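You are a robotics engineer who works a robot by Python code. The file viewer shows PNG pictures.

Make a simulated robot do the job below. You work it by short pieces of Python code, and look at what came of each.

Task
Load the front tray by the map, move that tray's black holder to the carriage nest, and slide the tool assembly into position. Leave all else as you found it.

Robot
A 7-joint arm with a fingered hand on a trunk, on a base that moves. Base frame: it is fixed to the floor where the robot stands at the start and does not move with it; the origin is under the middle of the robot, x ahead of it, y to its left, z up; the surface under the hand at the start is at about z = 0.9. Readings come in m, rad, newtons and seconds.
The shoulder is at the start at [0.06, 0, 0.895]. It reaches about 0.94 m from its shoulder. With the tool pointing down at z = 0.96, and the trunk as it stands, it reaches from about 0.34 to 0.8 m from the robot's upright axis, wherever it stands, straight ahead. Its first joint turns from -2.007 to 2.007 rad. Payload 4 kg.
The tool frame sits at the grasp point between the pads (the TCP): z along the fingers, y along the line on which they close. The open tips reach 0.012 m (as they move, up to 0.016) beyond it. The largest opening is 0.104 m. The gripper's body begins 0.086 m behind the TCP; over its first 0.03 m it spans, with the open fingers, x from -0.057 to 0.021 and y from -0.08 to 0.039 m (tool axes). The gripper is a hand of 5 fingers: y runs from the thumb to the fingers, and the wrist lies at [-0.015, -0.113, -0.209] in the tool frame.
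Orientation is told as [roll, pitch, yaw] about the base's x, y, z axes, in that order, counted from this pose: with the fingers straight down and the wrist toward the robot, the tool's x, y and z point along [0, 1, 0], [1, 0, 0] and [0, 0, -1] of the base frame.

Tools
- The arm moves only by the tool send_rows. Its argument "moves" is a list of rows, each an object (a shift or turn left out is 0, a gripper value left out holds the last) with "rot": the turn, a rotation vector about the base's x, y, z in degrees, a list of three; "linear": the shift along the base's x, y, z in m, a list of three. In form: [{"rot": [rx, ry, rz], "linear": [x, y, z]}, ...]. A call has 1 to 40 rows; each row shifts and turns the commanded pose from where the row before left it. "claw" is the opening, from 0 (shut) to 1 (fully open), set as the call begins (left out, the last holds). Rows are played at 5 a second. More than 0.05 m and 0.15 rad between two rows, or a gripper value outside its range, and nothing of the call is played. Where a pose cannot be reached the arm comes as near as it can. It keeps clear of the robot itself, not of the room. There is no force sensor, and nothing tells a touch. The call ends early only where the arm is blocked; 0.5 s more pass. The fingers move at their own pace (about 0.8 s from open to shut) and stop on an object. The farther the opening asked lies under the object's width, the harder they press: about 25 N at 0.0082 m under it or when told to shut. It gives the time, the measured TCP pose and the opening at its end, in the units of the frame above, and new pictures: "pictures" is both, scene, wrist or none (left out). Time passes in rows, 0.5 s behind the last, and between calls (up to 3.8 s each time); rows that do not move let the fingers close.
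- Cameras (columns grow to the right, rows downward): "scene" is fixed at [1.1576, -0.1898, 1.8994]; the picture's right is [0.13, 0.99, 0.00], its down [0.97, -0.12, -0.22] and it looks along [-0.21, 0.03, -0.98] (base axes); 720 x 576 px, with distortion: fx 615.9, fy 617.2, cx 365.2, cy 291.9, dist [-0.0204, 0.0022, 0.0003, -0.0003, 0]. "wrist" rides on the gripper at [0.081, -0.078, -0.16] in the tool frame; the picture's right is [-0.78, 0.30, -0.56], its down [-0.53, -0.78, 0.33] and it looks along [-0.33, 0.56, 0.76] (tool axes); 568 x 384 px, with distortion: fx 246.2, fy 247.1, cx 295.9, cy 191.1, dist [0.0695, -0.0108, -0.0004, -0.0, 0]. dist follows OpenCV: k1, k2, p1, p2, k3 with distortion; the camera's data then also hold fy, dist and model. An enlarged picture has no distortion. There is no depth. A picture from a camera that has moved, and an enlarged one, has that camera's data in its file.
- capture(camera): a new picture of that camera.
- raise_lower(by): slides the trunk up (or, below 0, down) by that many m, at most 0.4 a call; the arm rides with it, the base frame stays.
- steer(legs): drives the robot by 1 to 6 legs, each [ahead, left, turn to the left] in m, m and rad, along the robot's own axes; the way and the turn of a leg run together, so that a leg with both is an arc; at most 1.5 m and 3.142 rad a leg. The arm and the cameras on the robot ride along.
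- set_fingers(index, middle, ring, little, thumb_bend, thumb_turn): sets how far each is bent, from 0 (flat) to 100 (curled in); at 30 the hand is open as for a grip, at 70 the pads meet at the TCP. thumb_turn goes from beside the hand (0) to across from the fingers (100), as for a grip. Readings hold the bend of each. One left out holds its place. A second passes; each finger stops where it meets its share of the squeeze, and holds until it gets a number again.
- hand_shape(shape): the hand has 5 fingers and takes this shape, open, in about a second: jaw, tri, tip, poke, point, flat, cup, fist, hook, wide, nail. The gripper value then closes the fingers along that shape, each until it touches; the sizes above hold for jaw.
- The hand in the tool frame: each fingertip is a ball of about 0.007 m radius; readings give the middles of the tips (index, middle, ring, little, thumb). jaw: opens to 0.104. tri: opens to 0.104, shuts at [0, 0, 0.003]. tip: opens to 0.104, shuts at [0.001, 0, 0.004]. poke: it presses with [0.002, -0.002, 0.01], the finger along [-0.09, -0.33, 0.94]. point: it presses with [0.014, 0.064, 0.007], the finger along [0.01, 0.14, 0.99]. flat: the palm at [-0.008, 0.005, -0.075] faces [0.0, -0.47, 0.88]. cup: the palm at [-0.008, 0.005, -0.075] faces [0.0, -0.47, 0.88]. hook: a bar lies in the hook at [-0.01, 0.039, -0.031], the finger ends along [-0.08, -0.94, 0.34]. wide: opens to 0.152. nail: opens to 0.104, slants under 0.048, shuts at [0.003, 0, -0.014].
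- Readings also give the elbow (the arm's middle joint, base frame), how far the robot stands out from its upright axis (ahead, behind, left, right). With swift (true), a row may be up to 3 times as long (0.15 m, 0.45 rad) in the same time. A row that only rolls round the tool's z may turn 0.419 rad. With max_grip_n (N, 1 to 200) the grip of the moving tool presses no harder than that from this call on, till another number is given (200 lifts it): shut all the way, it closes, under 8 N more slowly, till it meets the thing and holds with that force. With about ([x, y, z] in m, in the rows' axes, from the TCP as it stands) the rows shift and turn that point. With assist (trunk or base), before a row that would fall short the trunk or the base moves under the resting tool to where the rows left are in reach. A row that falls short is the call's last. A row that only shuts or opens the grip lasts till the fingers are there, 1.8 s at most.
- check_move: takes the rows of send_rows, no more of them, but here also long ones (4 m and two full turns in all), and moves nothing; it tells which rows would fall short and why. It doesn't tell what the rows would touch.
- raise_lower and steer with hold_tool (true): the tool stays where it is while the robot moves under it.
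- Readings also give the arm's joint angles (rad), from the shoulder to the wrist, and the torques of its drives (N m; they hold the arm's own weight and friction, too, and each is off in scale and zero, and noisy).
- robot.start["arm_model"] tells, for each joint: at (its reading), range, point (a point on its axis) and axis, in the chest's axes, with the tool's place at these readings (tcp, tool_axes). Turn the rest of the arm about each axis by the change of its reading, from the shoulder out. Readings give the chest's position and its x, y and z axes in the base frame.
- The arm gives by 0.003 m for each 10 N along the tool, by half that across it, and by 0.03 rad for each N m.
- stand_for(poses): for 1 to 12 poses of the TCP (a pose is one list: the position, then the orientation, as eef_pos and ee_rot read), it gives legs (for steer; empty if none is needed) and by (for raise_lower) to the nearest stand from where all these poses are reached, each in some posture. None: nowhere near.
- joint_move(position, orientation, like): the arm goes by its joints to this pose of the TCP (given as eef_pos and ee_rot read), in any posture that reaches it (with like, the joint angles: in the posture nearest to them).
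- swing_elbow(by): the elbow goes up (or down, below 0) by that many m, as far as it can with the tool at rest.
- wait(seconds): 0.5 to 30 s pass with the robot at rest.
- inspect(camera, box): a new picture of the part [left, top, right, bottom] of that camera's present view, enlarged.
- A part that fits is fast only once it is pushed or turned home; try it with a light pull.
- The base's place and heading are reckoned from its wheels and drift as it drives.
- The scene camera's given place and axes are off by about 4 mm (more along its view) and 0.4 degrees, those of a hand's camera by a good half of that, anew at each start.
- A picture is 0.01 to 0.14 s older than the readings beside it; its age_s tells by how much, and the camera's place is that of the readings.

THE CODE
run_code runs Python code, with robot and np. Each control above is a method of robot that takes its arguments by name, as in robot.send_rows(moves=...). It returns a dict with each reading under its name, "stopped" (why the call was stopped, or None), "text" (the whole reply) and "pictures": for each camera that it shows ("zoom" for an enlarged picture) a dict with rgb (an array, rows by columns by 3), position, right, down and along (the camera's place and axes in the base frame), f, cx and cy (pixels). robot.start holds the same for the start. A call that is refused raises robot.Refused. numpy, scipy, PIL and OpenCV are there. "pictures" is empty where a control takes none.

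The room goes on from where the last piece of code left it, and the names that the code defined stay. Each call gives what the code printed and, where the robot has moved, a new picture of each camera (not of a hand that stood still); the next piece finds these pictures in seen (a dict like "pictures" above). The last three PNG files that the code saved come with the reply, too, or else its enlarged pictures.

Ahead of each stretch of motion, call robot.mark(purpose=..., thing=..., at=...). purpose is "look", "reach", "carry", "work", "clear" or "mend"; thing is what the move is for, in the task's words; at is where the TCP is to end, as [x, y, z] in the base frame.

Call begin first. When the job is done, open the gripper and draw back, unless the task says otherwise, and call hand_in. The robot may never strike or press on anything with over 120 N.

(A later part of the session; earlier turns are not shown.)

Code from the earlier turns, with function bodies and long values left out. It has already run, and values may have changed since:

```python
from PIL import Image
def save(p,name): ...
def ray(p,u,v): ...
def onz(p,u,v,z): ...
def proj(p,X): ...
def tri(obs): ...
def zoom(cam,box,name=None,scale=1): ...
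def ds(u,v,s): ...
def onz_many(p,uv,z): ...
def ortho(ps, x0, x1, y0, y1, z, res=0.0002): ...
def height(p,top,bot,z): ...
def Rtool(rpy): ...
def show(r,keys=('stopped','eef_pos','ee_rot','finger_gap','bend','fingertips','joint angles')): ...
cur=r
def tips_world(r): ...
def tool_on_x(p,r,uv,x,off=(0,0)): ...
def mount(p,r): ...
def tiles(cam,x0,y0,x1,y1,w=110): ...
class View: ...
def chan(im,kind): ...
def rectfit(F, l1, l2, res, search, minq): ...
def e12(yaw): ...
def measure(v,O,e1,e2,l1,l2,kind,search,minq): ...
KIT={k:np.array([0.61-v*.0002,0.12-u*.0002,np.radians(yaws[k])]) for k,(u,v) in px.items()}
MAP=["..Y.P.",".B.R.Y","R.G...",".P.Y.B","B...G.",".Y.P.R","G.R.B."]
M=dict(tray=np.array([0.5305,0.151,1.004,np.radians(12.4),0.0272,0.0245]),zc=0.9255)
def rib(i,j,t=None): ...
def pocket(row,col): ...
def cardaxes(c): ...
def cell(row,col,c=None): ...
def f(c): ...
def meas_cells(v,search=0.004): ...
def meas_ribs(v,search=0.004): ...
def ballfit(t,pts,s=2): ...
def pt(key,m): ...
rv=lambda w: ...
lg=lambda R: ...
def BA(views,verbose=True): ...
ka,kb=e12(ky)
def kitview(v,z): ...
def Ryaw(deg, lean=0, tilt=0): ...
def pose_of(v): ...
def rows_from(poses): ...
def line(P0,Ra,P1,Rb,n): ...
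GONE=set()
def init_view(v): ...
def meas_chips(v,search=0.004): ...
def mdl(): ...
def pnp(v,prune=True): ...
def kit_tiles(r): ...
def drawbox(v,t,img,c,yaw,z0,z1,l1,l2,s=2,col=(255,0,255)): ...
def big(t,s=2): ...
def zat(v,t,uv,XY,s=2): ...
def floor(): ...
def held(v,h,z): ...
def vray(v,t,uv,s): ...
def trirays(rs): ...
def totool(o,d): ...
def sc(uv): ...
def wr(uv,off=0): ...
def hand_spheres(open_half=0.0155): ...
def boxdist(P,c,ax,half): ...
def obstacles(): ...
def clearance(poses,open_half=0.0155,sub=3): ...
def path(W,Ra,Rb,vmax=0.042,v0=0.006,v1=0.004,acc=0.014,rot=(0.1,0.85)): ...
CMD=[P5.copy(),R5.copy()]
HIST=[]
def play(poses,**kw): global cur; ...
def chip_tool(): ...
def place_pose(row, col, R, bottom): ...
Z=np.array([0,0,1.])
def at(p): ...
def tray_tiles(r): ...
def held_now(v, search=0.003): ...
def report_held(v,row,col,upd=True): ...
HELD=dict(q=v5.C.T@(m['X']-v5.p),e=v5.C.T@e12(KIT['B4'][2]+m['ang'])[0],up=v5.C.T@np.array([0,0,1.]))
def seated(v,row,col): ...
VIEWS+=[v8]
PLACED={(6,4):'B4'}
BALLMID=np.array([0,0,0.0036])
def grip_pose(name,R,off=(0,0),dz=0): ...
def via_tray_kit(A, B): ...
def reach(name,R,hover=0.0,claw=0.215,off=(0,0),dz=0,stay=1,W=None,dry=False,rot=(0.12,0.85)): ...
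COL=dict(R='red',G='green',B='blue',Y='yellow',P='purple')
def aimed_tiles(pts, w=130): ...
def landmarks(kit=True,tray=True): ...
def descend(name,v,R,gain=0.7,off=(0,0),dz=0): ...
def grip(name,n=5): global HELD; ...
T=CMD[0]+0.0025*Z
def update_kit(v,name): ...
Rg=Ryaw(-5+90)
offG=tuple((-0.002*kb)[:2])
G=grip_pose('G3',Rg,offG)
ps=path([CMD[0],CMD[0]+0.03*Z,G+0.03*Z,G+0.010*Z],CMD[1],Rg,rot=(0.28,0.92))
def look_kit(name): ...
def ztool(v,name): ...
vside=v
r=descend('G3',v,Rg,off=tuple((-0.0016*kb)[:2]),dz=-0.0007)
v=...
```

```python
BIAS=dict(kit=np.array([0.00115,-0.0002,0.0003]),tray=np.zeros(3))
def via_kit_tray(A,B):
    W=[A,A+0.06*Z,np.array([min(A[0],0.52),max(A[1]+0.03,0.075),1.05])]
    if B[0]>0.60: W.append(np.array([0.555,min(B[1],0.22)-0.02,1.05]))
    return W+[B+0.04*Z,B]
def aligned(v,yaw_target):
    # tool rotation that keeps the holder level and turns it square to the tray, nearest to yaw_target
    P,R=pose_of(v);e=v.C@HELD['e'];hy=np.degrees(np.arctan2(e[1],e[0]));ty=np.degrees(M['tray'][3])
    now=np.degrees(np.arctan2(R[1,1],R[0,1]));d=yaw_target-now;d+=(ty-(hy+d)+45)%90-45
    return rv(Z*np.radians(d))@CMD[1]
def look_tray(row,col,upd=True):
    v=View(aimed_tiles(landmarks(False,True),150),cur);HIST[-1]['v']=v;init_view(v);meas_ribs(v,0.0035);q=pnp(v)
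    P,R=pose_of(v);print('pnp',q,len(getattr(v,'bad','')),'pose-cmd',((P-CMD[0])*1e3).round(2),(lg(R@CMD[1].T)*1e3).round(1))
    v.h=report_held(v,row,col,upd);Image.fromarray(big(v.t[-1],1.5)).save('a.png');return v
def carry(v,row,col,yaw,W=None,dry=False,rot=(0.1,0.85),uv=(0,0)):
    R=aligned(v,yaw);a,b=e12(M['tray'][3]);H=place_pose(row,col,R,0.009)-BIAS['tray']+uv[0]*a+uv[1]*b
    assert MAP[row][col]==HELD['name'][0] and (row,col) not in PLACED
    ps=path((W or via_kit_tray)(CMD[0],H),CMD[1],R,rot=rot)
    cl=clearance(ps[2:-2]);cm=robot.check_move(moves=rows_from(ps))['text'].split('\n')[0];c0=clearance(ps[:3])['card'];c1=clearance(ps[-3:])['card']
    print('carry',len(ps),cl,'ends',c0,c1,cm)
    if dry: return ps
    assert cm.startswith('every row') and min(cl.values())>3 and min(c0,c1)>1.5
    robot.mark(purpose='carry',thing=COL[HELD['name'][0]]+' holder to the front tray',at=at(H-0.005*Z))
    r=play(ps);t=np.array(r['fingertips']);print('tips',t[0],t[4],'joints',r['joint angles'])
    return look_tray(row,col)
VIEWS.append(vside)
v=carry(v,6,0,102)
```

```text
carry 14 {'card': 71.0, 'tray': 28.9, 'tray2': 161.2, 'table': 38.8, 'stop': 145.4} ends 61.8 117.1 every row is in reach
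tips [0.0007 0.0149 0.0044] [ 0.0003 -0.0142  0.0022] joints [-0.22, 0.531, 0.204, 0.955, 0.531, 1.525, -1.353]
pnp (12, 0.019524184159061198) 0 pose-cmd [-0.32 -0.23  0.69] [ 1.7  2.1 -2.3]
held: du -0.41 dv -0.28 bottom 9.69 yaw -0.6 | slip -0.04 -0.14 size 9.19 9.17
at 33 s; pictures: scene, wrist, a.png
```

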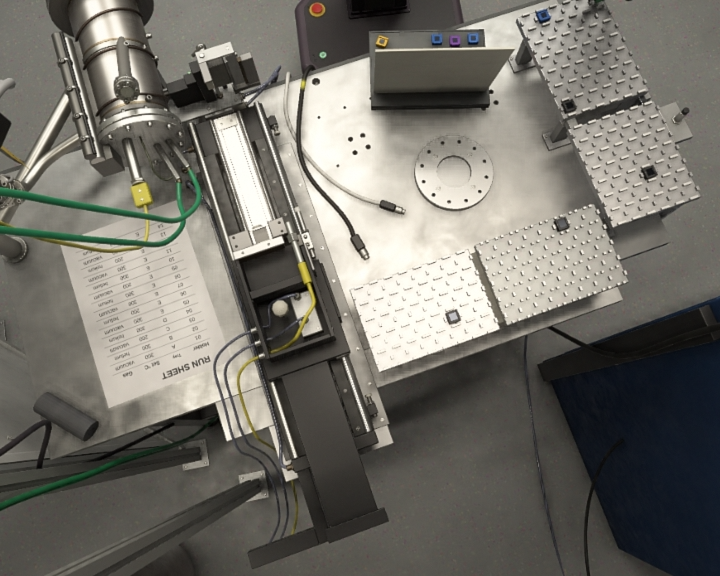

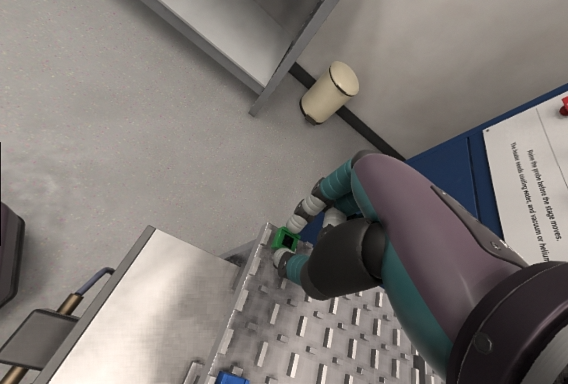

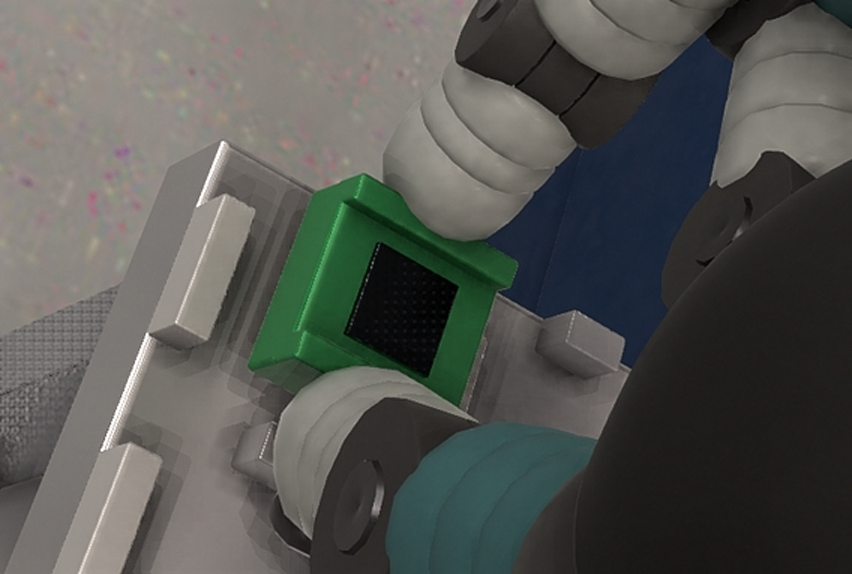

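```python
def lower(v,row,col,gain=0.7,uv=(0,0),bottom=None):
    o,dy=v.h;a,b=e12(M['tray'][3]);o=o-np.r_[uv,0]
    assert np.abs(o[:2]).max()<0.003 and abs(dy)<6
    if bottom is None:
        P,R=pose_of(v);below=(R@(BALLMID-chip_tool()))[2]   # ball middle over the chip
        bottom=0.0034+(0.0021-below)
    T=CMD[0]-gain*(o[0]*a+o[1]*b)+(bottom-o[2])*Z;Rn=rv(-Z*np.radians(dy))@CMD[1];A=CMD[0]
    play([tuple(CMD),(np.r_[T[:2],A[2]*0.65+T[2]*0.35],Rn),(np.r_[T[:2],A[2]*0.2+T[2]*0.8],Rn),(T,Rn)])
    print('aimed bottom %.2f'%(bottom*1e3));return look_tray(row,col,False)
VIEWS.append(v)
v=lower(v,6,0)
```

```text
aimed bottom 3.53
pnp (13, 0.018749977558441912) 0 pose-cmd [0.84 0.64 0.24] [ 0.5  3.1 -3.8]
held: du 1.18 dv 0.47 bottom 3.08 yaw -0.1 | slip -0.01 -0.04 size 9.18 9.27
at 34 s; pictures: scene, wrist, a.png
```

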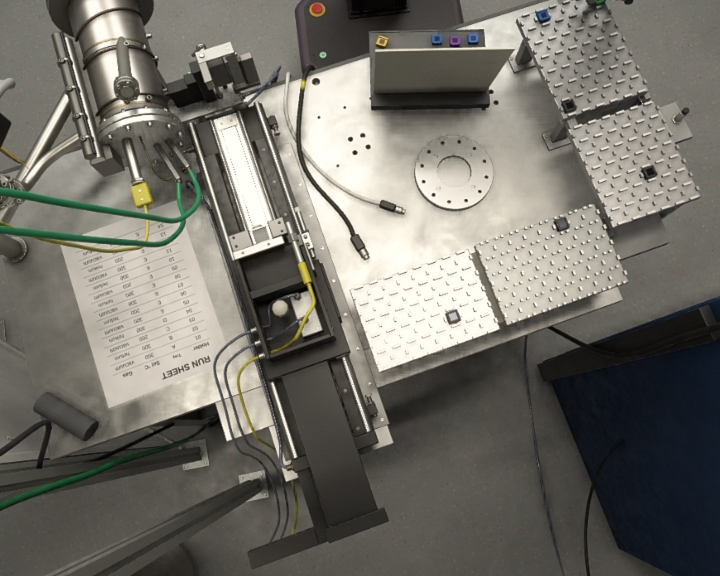

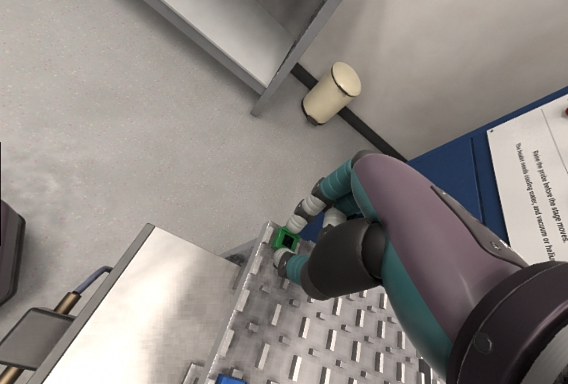

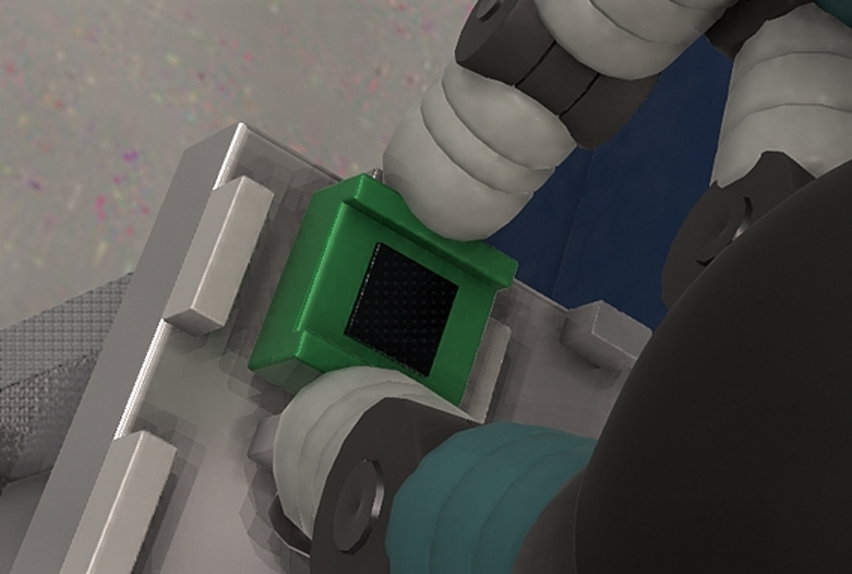

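```python
def release(row,col,claw=0.215):
    robot.mark(purpose='clear',thing=COL[HELD['name'][0]]+' holder in the front tray',at=at(CMD[0]))
    r=play([tuple(CMD)]*2,claw=claw);t=np.array(r['fingertips'])
    v=View(aimed_tiles(landmarks(False,True),150),cur);HIST[-1]['v']=v;init_view(v);meas_ribs(v,0.0035);q=pnp(v)
    s=seated(v,row,col);print('released: tips',t[0],t[4],q,'seat',s);PLACED[(row,col)]=HELD['name']
    Image.fromarray(big(v.t[-1],1.5)).save('b.png')
    return s is not None and abs(s[0])<3.1 and abs(s[1])<1.7 and abs(s[2])<10 and abs(s[3]-9.15)<0.2 and abs(s[4]-9.15)<0.2 and t[0,1]-t[4,1]>0.034
ok=release(6,0);print(ok)
BA(VIEWS)
def grip_pose(name,R,off=(0,0),dz=0):
    c=np.r_[KIT[name][:2]+np.array(off),M['zc']]+(0.0021+dz)*Z
    return c-R@(BALLMID+[0.0002,0.0,0])
def reach(name,R,hover=0.010,off=(0,0),dz=0,W=None,dry=False,rot=(0.12,0.85),claw=None):
    G=grip_pose(name,R,off,dz);B=G+hover*Z-BIAS['kit']
    ps=path((W or via_tray_kit)(CMD[0],B),CMD[1],R,rot=rot)
    cl=clearance(ps[2:-2],0.019);cm=robot.check_move(moves=rows_from(ps))['text'].split('\n')[0]
    c1=clearance(ps[-3:]+[(G,R)],0.019)['card'];print('reach',name,len(ps),cl,'end',c1,cm)
    if dry: return ps
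    assert cm.startswith('every row') and min(cl.values())>3 and c1>1.5
    robot.mark(purpose='reach',thing=COL[name[0]]+' holder in the kit',at=at(G))
    r=play(ps,**({} if claw is None else dict(claw=claw)));t=np.array(r['fingertips']);print('tips',t[0],t[4],'joints',r['joint angles'])
    return look_kit(name)
if ok:
    Rg=Ryaw(83.9,0,-2);offG=tuple((-0.0015*kb)[:2])
    v=reach('B3',Rg,off=offG)
```

```text
released: tips [0.0006 0.0183 0.0036] [ 0.0002 -0.0193  0.0029] (12, 0.020590541885296455) seat [ 1.01  0.54 -0.11  9.2   9.13]
True
tray [0.5341 0.1576 1.0011 0.2109 0.0274 0.0246] card [ 0.6187  0.0574  0.9444 -0.1065  0.2448  0.0241  0.026 ] zc 0.9157924116835577 sd [0.3224 0.2768 0.6415 0.6872]
mount [ 0.0822 -0.0759 -0.1609] [ 0.0018 -0.0016 -0.001 ] sd [0.28   0.2869 0.5754 1.0009 0.7848 1.192 ] bias [-0.0001 -0.0029 -0.0004  0.0011 -0.0013  0.0003]
rms 0.030 n 41 [-0.14 -0.73 -0.3 ] [-0.8  0.2 -0.3]
rms 0.021 n 46 [ 0.5  -0.89  0.55] [-0.1  0.2 -1. ]
rms 0.016 n 51 [0.9  2.58 3.68] [-7.7 -4.9  2. ]
rms 0.014 n 20 [-1.35  0.03 -0.28] [0.2 0.8 2. ]
rms 0.015 n 20 [-0.1   0.74  0.87] [1.1 0.  1.9]
rms 0.013 n 16 [ 0.57  1.25 -0.51] [ 0.7 -0.   1.1]
rms 0.013 n 16 [ 0.31 -0.38 -0.68] [1.3 1.3 1.4]
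rms 0.025 n 44 [0.28 0.03 0.21] [-1.5 -1.2 -1.2]
rms 0.023 n 30 [-0.71 -0.19 -0.19] [-0.1 -1.7 -1.2]
rms 0.016 n 15 [-0.31  0.47  0.23] [ 1.2  0.6 -1.3]
rms 0.014 n 12 [ 0.11 -0.09  0.07] [-0.4 -0.2 -0.9]
reach B3 13 {'card': 67.7, 'tray': 31.9, 'tray2': 166.3, 'table': 35.2, 'stop': 161.8} end 58.3 every row is in reach
tips [-0.0012  0.0188  0.0037] [ 0.0002 -0.0193  0.0029] joints [0.257, 0.339, 0.037, 1.489, 0.672, 1.44, -1.815]
pnp (17, 0.032679853297248644)  pose-cmd [-0.05  0.34 -0.9 ] [ 2.3  1.5 -6. ]
chip moved [0.05 0.58] turn -0.2 size [9.18 9.15] in tool [-1.12  1.26 14.55]
at 38 s; pictures: scene, wrist, b.png, a.png
```

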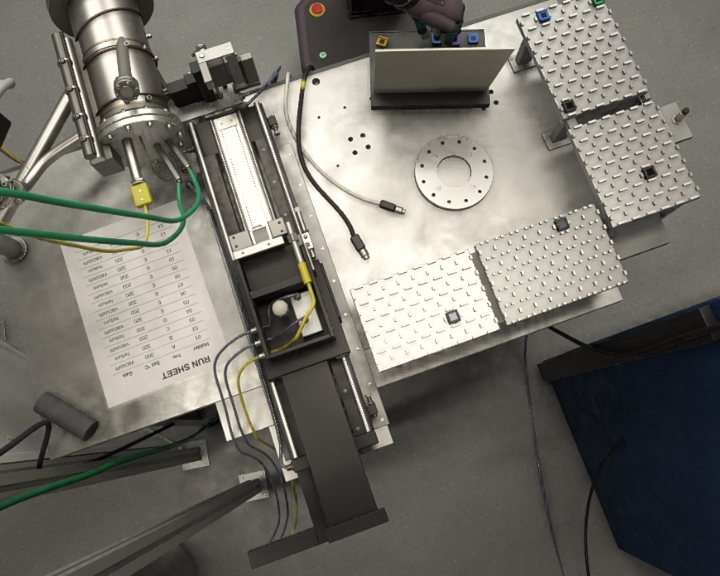

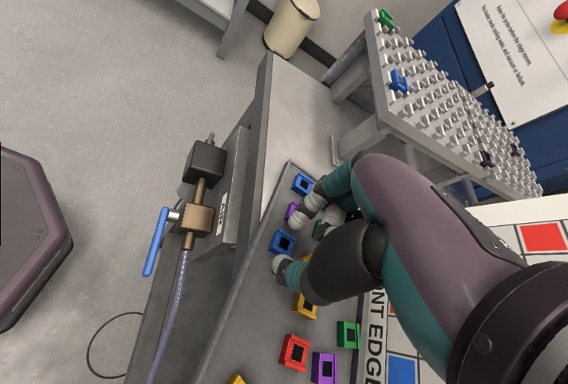

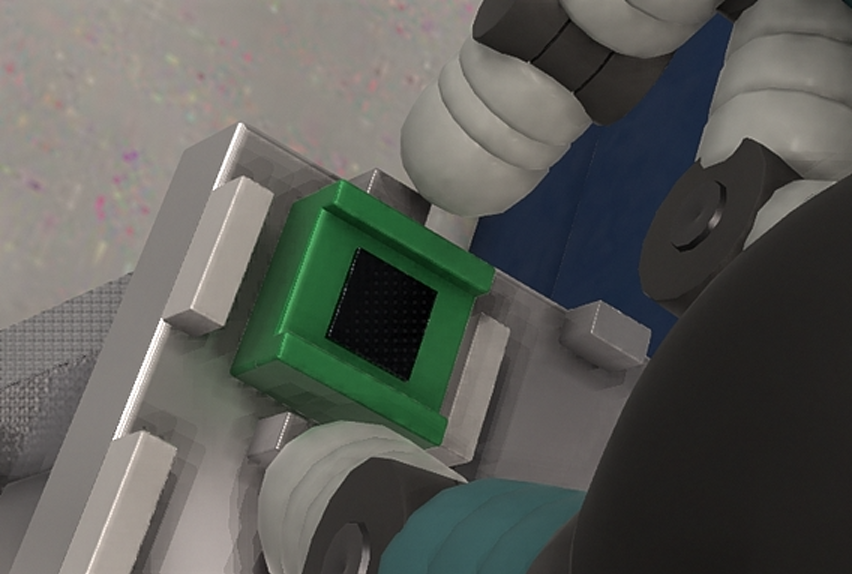

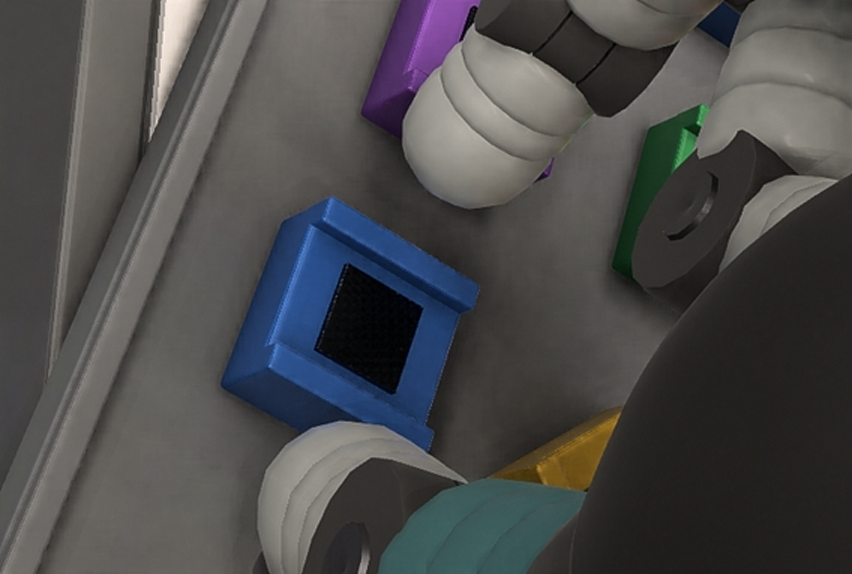

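```python
def take(name,v,R,off=(0,0),dz=-0.0005,zmax=0.0060,n=4):
    update_kit(v,name)
    P,_=pose_of(v);err=P-CMD[0];G=grip_pose(name,R,off,dz)-np.r_[0.75*err[:2]+0.25*BIAS['kit'][:2],0.4*err[2]+0.6*BIAS['kit'][2]];A=CMD[0]
    r=play([tuple(CMD),(np.r_[G[:2],.75*A[2]+.25*G[2]],R),(np.r_[G[:2],.25*A[2]+.75*G[2]],R),(G,R)]);print('down',np.array(r['fingertips'])[[0,4]].ravel())
    v=look_kit(name);zt=ztool(v,name);print('z %.2f'%(zt*1e3))
    if zt>zmax: print('TOO HIGH, not closing');return v,False
    v=grip(name,n);t=np.array(cur['fingertips'])
    return v,(v.m is not None and t[0,1]-t[4,1]>0.0285)
BIAS['kit']=np.array([0.0007,0,0.0002])
v,ok=take('B3',v,Rg,off=tuple((-0.0019*kb)[:2]));print(ok)
```

```text
down [-0.0012  0.0188  0.0037  0.0002 -0.0193  0.0029]
pnp (14, 0.029297593490083686)  pose-cmd [-0.41 -0.51  0.94] [ 2.5  1.7 -5.3]
chip moved [-0.01  0.01] turn -0.1 size [9.2  9.15] in tool [-0.25  2.61  6.48]
z 6.38
TOO HIGH, not closing
False
at 39 s; pictures: scene, wrist, a.png
```

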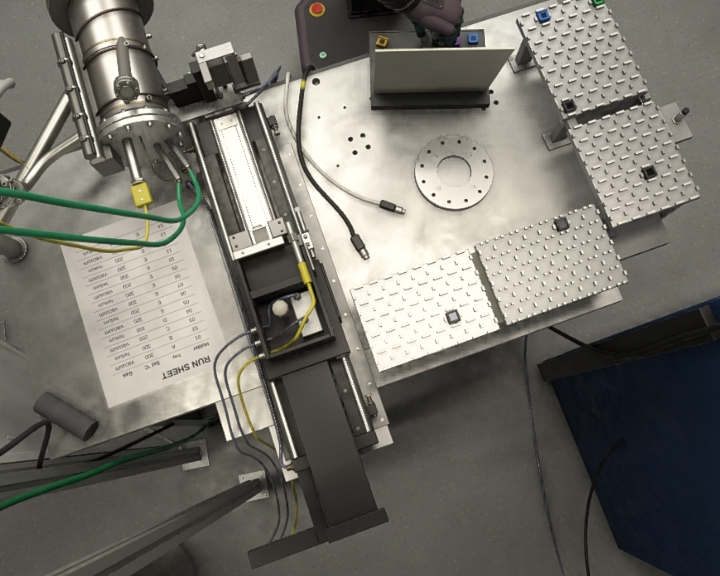

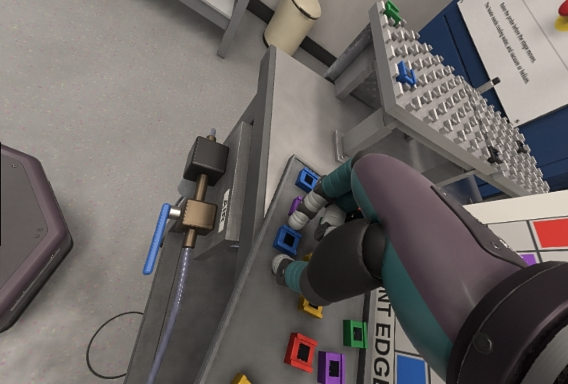

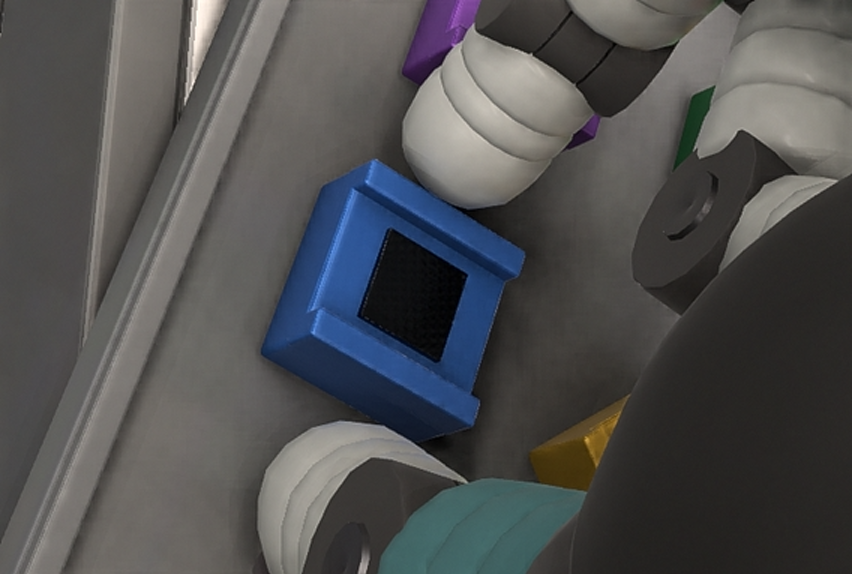

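```python
def settle_and_grip(name,v,want=0.0050,n=4):
    T=CMD[0]-(ztool(v,name)-want)*Z
    play([tuple(CMD),(T,CMD[1])])
    v=grip(name,n);t=np.array(cur['fingertips'])
    return v,(v.m is not None and t[0,1]-t[4,1]>0.0285)
v,ok=settle_and_grip('B3',v);print(ok)
```

```text
closed [0.0005 0.0147 0.0045] [-0.0002 -0.0142  0.0033] 0.0129 41.0
pnp (11, 0.015524973762008783)  pose-cmd [ 0.56 -0.23  1.06] [ 1.7  1.3 -5.9]
chip moved [-0.19 -1.31] turn 0.9 size [9.2  9.04] in tool [0.88 0.97 5.16]
True
at 41 s; pictures: scene, wrist, a.png
```

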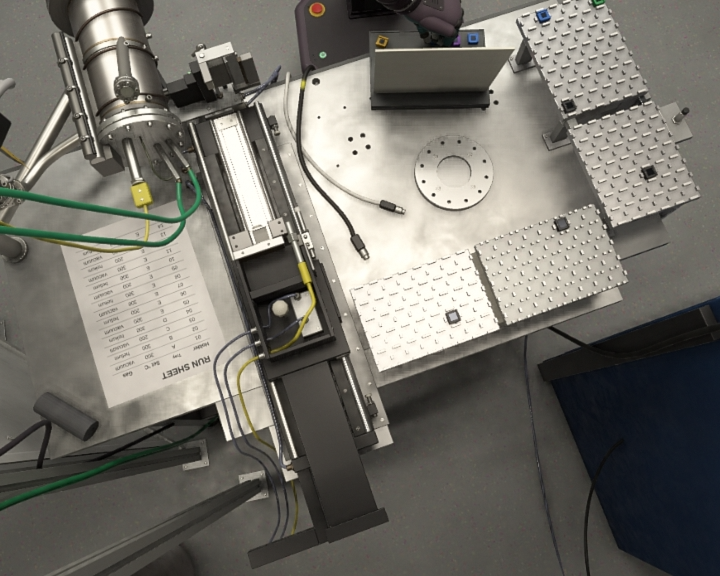

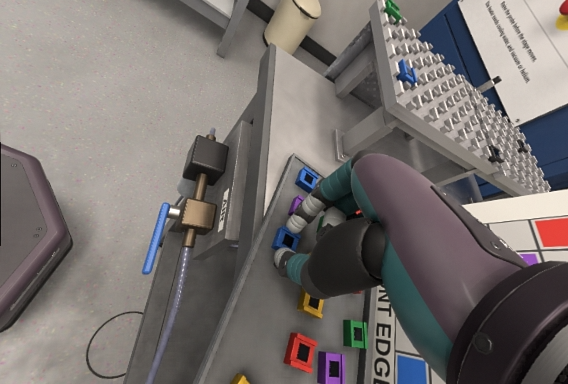

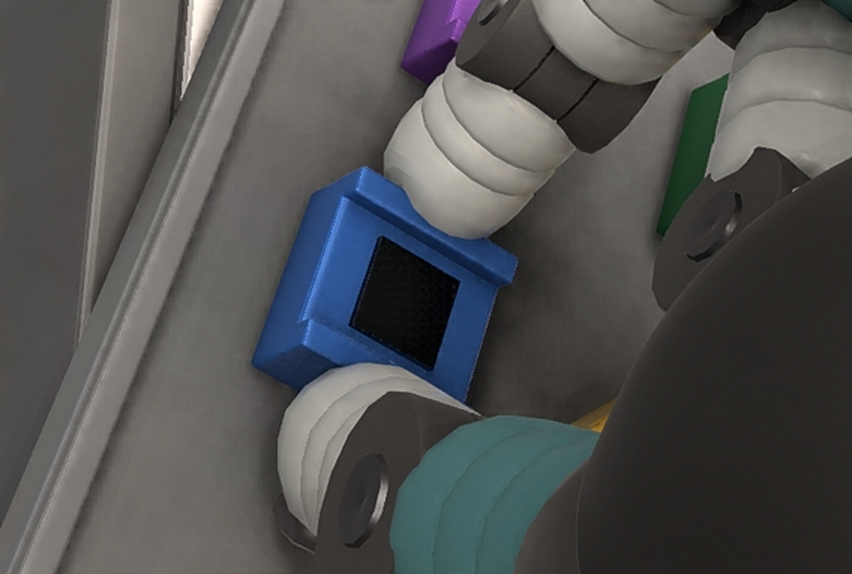

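```python
v=carry(v,4,0,102)
if v.h and np.abs(v.h[0][:2]).max()<0.0025: v=lower(v,4,0)
```

```text
carry 14 {'card': 67.1, 'tray': 27.7, 'tray2': 117.4, 'table': 37.1, 'stop': 162.8} ends 58.0 87.7 every row is in reach
tips [0.0012 0.0151 0.0047] [ 0.0003 -0.0147  0.003 ] joints [-0.244, 0.752, 0.178, 0.614, 0.552, 1.639, -1.318]
pnp (21, 0.027452030710923128) 0 pose-cmd [ 1.01  0.91 -0.82] [ 1.2  3.7 -4.4]
held: du 0.43 dv 0.04 bottom 8.19 yaw -0.5 | slip -0.74 -0.65 size 9.16 8.82
aimed bottom 3.98
pnp (20, 0.024259678100860403) 0 pose-cmd [ 0.69  0.63 -0.55] [ 0.4  3.9 -4.3]
held: du -0.25 dv -0.22 bottom 4.25 yaw 0.0 | slip 0.00 -0.01 size 9.16 8.84
at 45 s; pictures: scene, wrist, a.png
```

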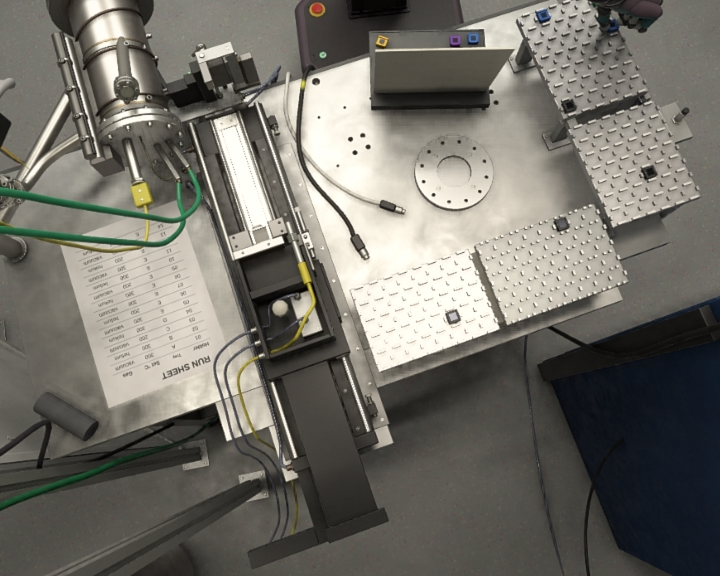

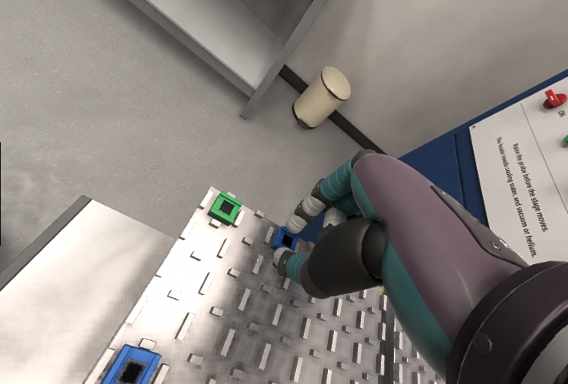

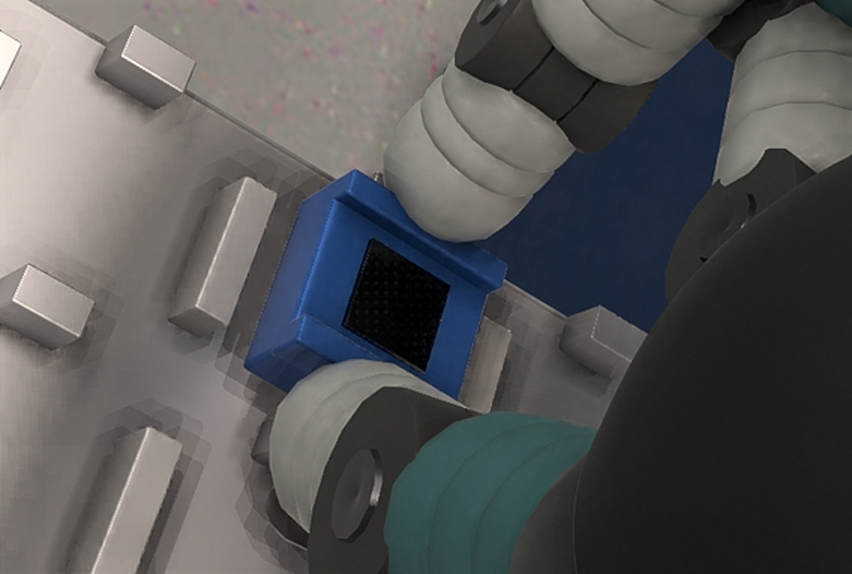

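```python
ok=release(4,0);print(ok)
if ok:
    Rg=Ryaw(83.9,0,-1);offG=tuple((-0.0017*kb)[:2])
    v=reach('P3',Rg,off=offG)
```

```text
released: tips [0.0008 0.0193 0.0036] [ 0.0002 -0.0194  0.0027] (21, 0.059154639197140736) seat [ 0.17  0.08 -0.71  9.18  9.18]
True
reach P3 13 {'card': 63.3, 'tray': 32.0, 'tray2': 125.1, 'table': 35.4, 'stop': 192.5} end 54.5 every row is in reach
tips [0.0008 0.0193 0.0036] [ 0.0002 -0.0194  0.0027] joints [0.188, 0.346, 0.052, 1.47, 0.663, 1.398, -1.744]
pnp (32, 0.04238581949380102)  pose-cmd [1.45 1.01 0.78] [ 7.   2.1 -1.2]
chip moved [0.06 0.53] turn -0.6 size [9.15 9.09] in tool [ 0.74  0.82 16.31]
at 50 s; pictures: scene, wrist, b.png, a.png
```

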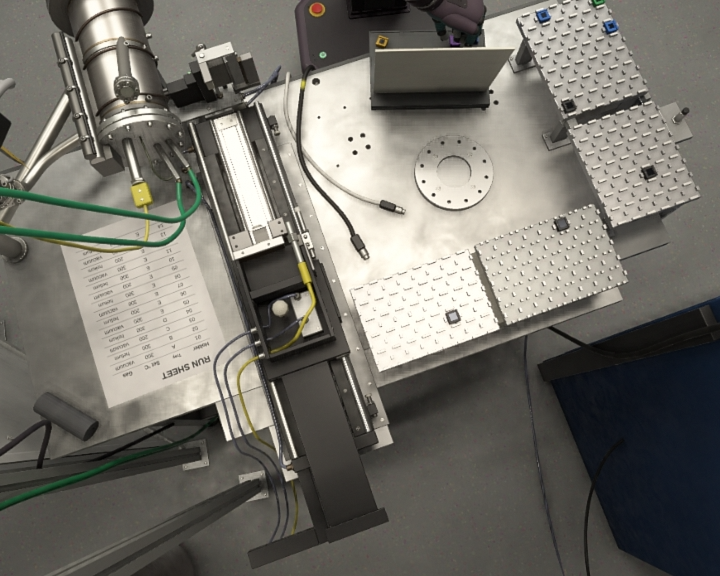

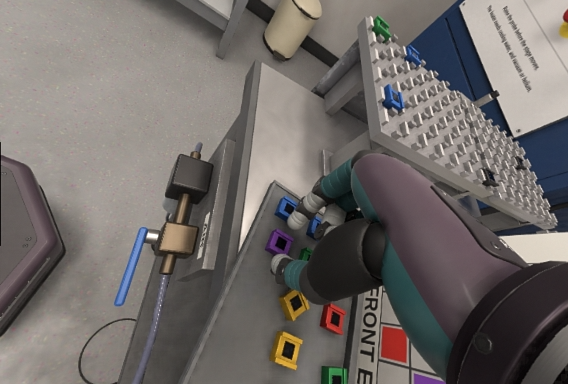

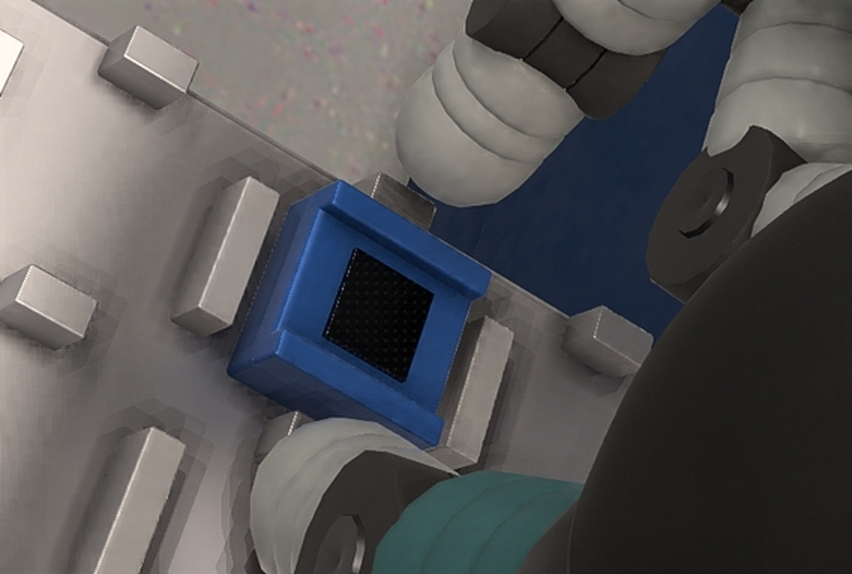

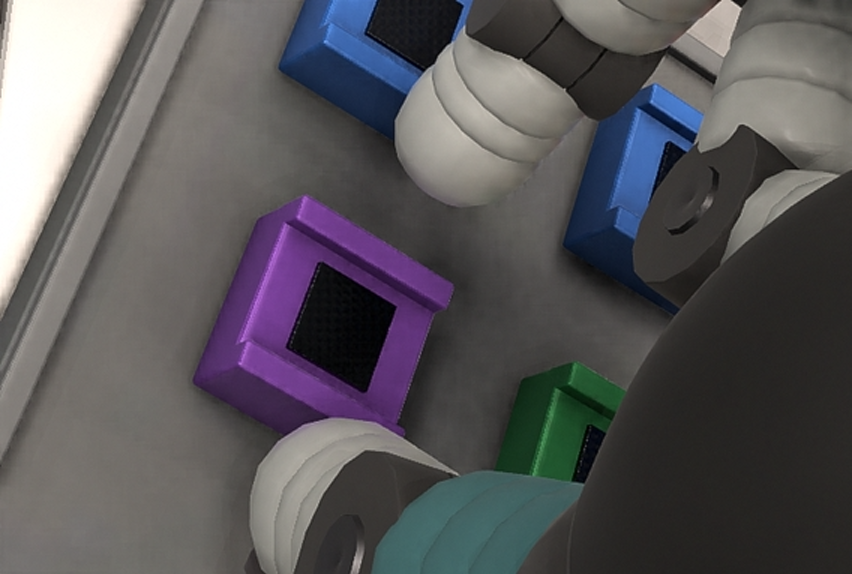

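```python
BIAS['kit']=np.array([0.0008,0.0001,0.0006])
v,ok=take('P3',v,Rg,off=tuple((-0.0023*kb)[:2]),dz=-0.001,zmax=0.0056,n=3.5);print(ok)
```

```text
down [ 0.0008  0.0193  0.0036  0.0002 -0.0194  0.0027]
pnp (22, 0.03284808630214625)  pose-cmd [ 1.43 -0.11  1.15] [ 6.3  1.5 -1.2]
chip moved [ 0.03 -0.31] turn 0.3 size [9.17 9.1 ] in tool [0.4  2.81 5.25]
z 5.18
closed [-0.0002  0.0129  0.0055] [-0.0002 -0.0161  0.0036] 0.0099 51.7
pnp (19, 0.02164100792036737)  pose-cmd [ 1.51 -0.62  1.14] [ 4.   2.  -1.8]
chip moved [ 0.11 -4.35] turn 0.7 size [9.18 9.04] in tool [ 0.48 -0.72  5.16]
True
at 52 s; pictures: scene, wrist, a.png
```

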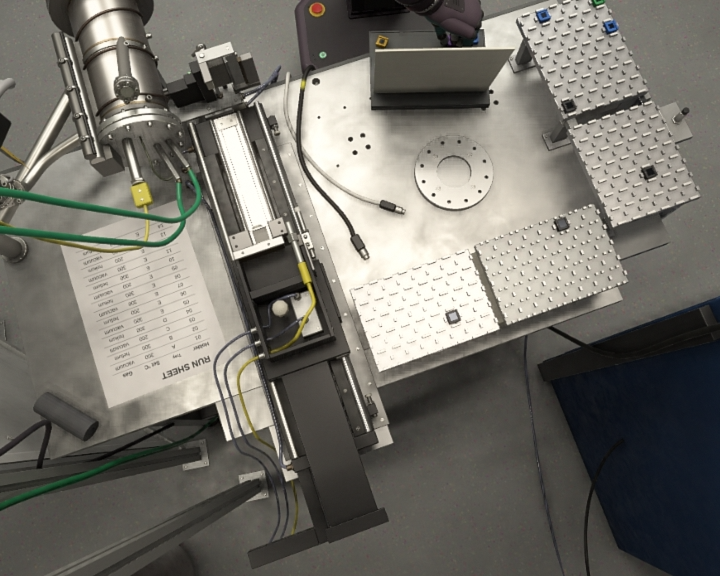

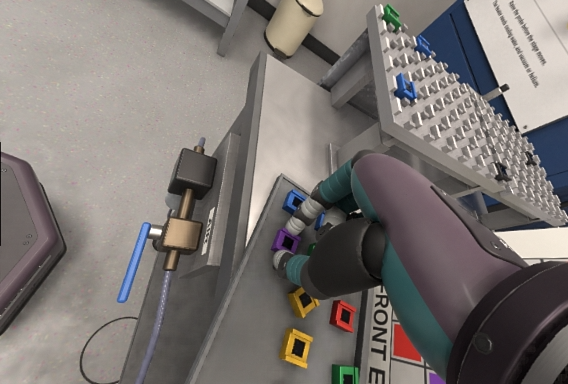

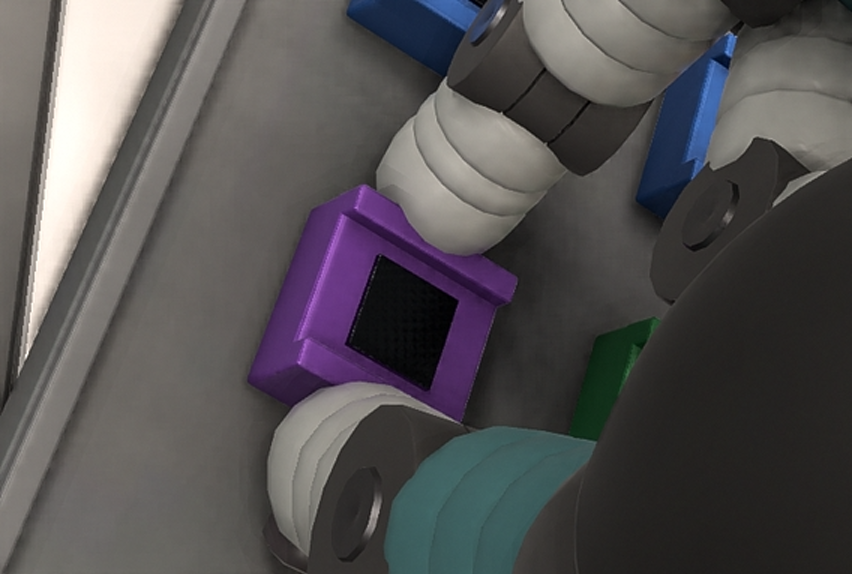

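```python
BIAS['tray']=np.array([0.0005,0.0004,0.0])
v=carry(v,5,3,102)
if v.h and np.abs(v.h[0][:2]).max()<0.0025: v=lower(v,5,3)
```

```text
carry 12 {'card': 63.8, 'tray': 27.0, 'tray2': 138.6, 'table': 35.3, 'stop': 191.9} ends 55.2 56.0 every row is in reach
tips [-0.0002  0.0129  0.0055] [-0.0001 -0.0146  0.0036] joints [-0.115, 0.616, 0.148, 0.834, 0.586, 1.655, -1.473]
pnp (21, 0.04186162439433355) 0 pose-cmd [-0.81  0.62 -0.66] [ 5.8  3.2 -6.6]
held: du -1.40 dv 0.64 bottom 8.34 yaw -1.4 | slip -0.15 0.12 size 9.17 9.06
aimed bottom 3.93
pnp (20, 0.029687110047253024) 0 pose-cmd [0.02 0.83 0.14] [ 5.3  3.9 -3.9]
held: du 0.44 dv 0.21 bottom 4.73 yaw 0.2 | slip -0.00 -0.00 size 9.17 9.07
at 55 s; pictures: scene, wrist, a.png
```

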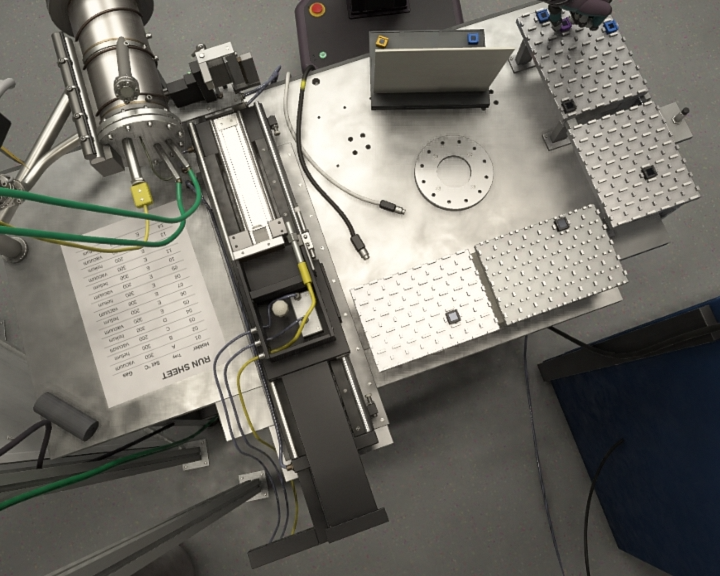

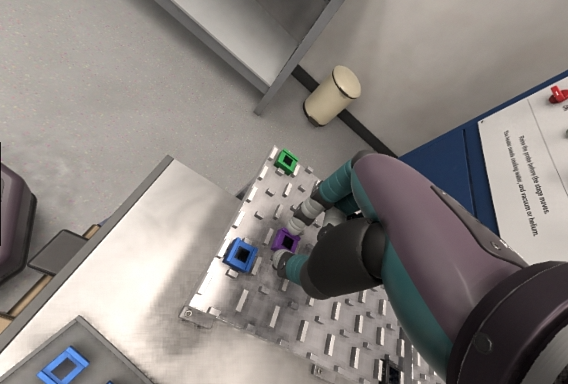

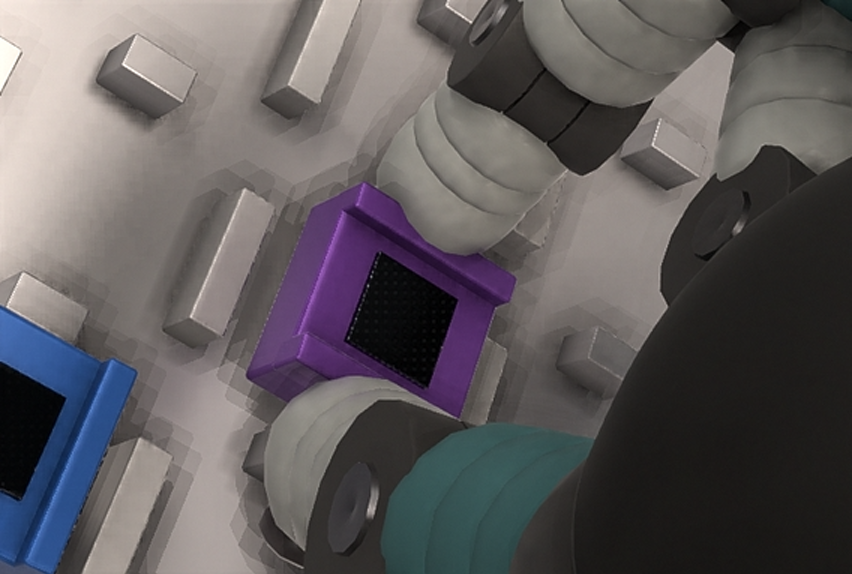

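```python
ok=release(5,3);print(ok)
if ok:
    Rg=Ryaw(83.9,0,0);offG=tuple((-0.0015*kb)[:2])
    v=reach('B2',Rg,off=offG)
```

```text
released: tips [0.0004 0.0199 0.0047] [-0.0002 -0.0196  0.0032] (21, 0.03159988990240528) seat [0.39 0.27 0.68 9.17 9.15]
True
reach B2 11 {'card': 66.5, 'tray': 18.1, 'tray2': 145.7, 'table': 33.5, 'stop': 226.2} end 58.2 every row is in reach
tips [0.0004 0.0199 0.0047] [-0.0002 -0.0196  0.0032] joints [0.098, 0.332, 0.038, 1.487, 0.656, 1.347, -1.681]
pnp (32, 0.019506520939831837)  pose-cmd [ 0.35  0.65 -0.07] [ 5.5  3.4 -3.2]
chip moved [0.03 0.12] turn 0.3 size [9.18 9.11] in tool [-0.39  1.05 15.04]
at 59 s; pictures: scene, wrist, b.png, a.png
```

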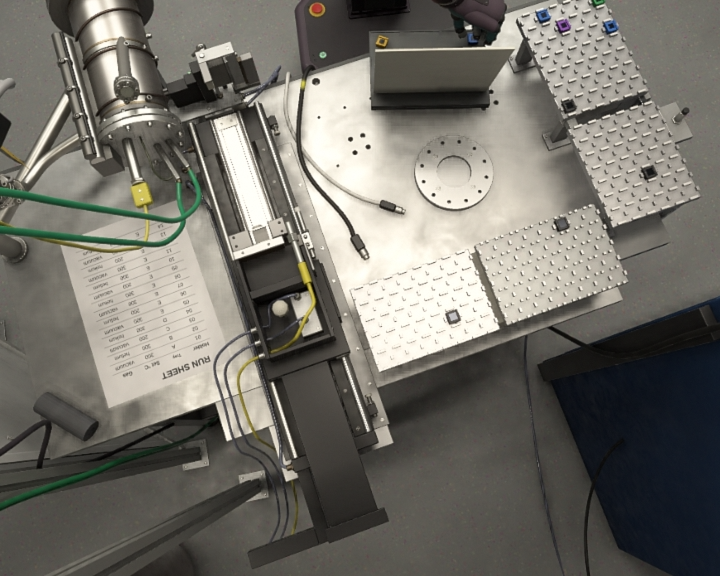

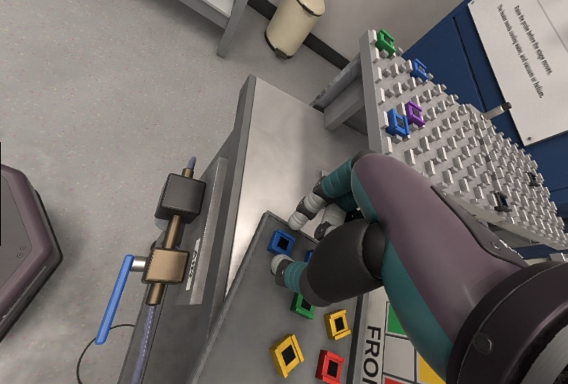

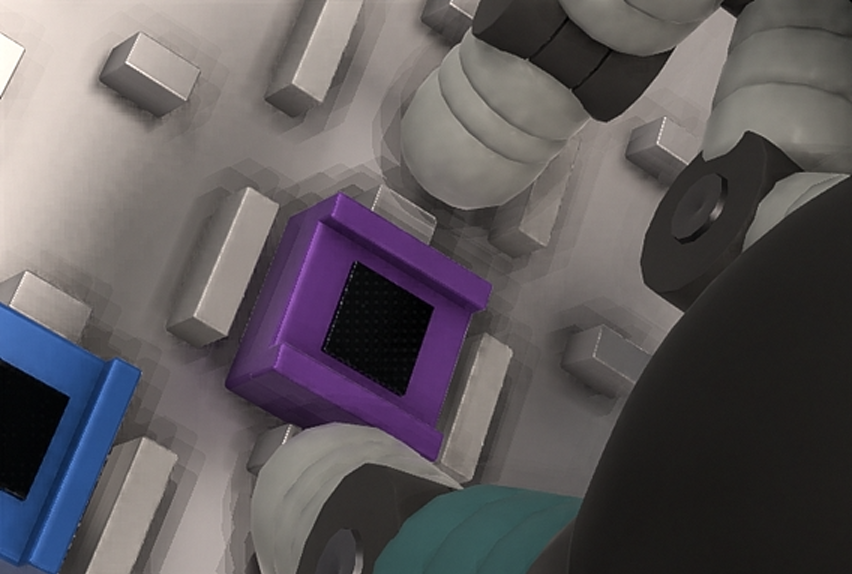

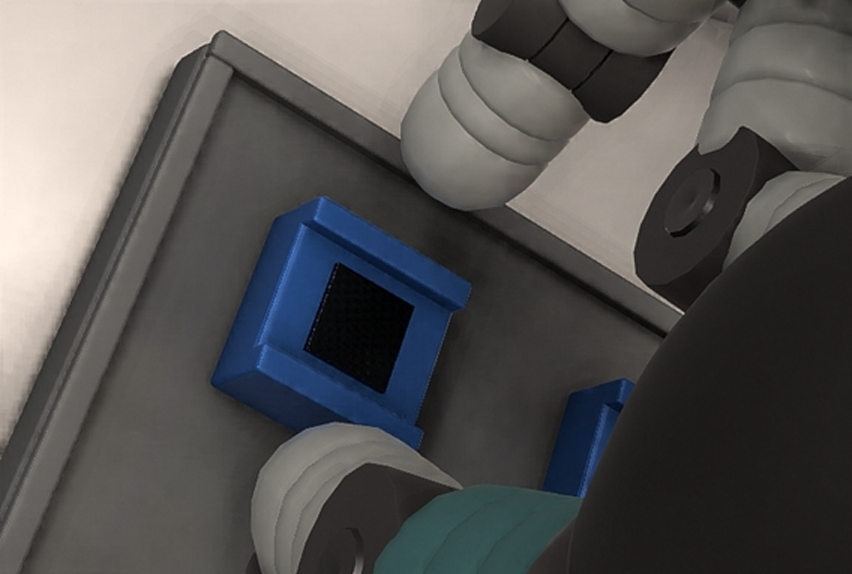

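```python
v,ok=take('B2',v,Rg,off=tuple((-0.0012*kb)[:2]),dz=-0.0006,zmax=0.0059,n=4);print(ok)
if ok:
    v=carry(v,1,1,12,rot=(0.08,0.85))
    if v.h and np.abs(v.h[0][:2]).max()<0.0025: v=lower(v,1,1)
```

```text
down [ 0.      0.0163  0.0033 -0.0002 -0.0196  0.0032]
pnp (30, 0.04156194550669208)  pose-cmd [ 0.37  0.27 -0.34] [ 6.3  4.  -2.6]
chip moved [-0.01 -0.03] turn -0.1 size [9.21 9.13] in tool [0.12 1.4  4.43]
z 4.42
closed [0.0007 0.0135 0.0042] [ 0.0002 -0.016   0.0035] 0.0151 61.7
pnp (31, 0.03986459536752196)  pose-cmd [ 0.33  0.72 -0.27] [ 4.7  4.9 -2.1]
chip moved [-0.1  -1.66] turn 0.8 size [9.19 9.09] in tool [ 0.11 -0.67  4.49]
True
carry 16 {'card': 67.0, 'tray': 16.1, 'tray2': 48.5, 'table': 38.6, 'stop': 228.7} ends 58.3 136.5 every row is in reach
tips [0.0009 0.014  0.0039] [ 0.0009 -0.0148  0.0039] joints [-0.52, 0.621, -0.11, 0.813, -0.103, 1.079, 0.278]
pnp (14, 0.05944498425817732) 0 pose-cmd [0.74 1.01 0.88] [-0.1 -5.3 -1.2]
held: du 0.49 dv 1.27 bottom 9.87 yaw -0.8 | slip -0.73 0.10 size 9.12 9.05
aimed bottom 4.60
pnp (13, 0.025121205437246462) 0 pose-cmd [1.29 1.05 0.55] [-0.7 -4.5 -6.6]
held: du 0.65 dv 0.31 bottom 4.26 yaw -0.3 | slip -0.01 -0.02 size 9.11 9.04
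at 66 s; pictures: scene, wrist, a.png
```

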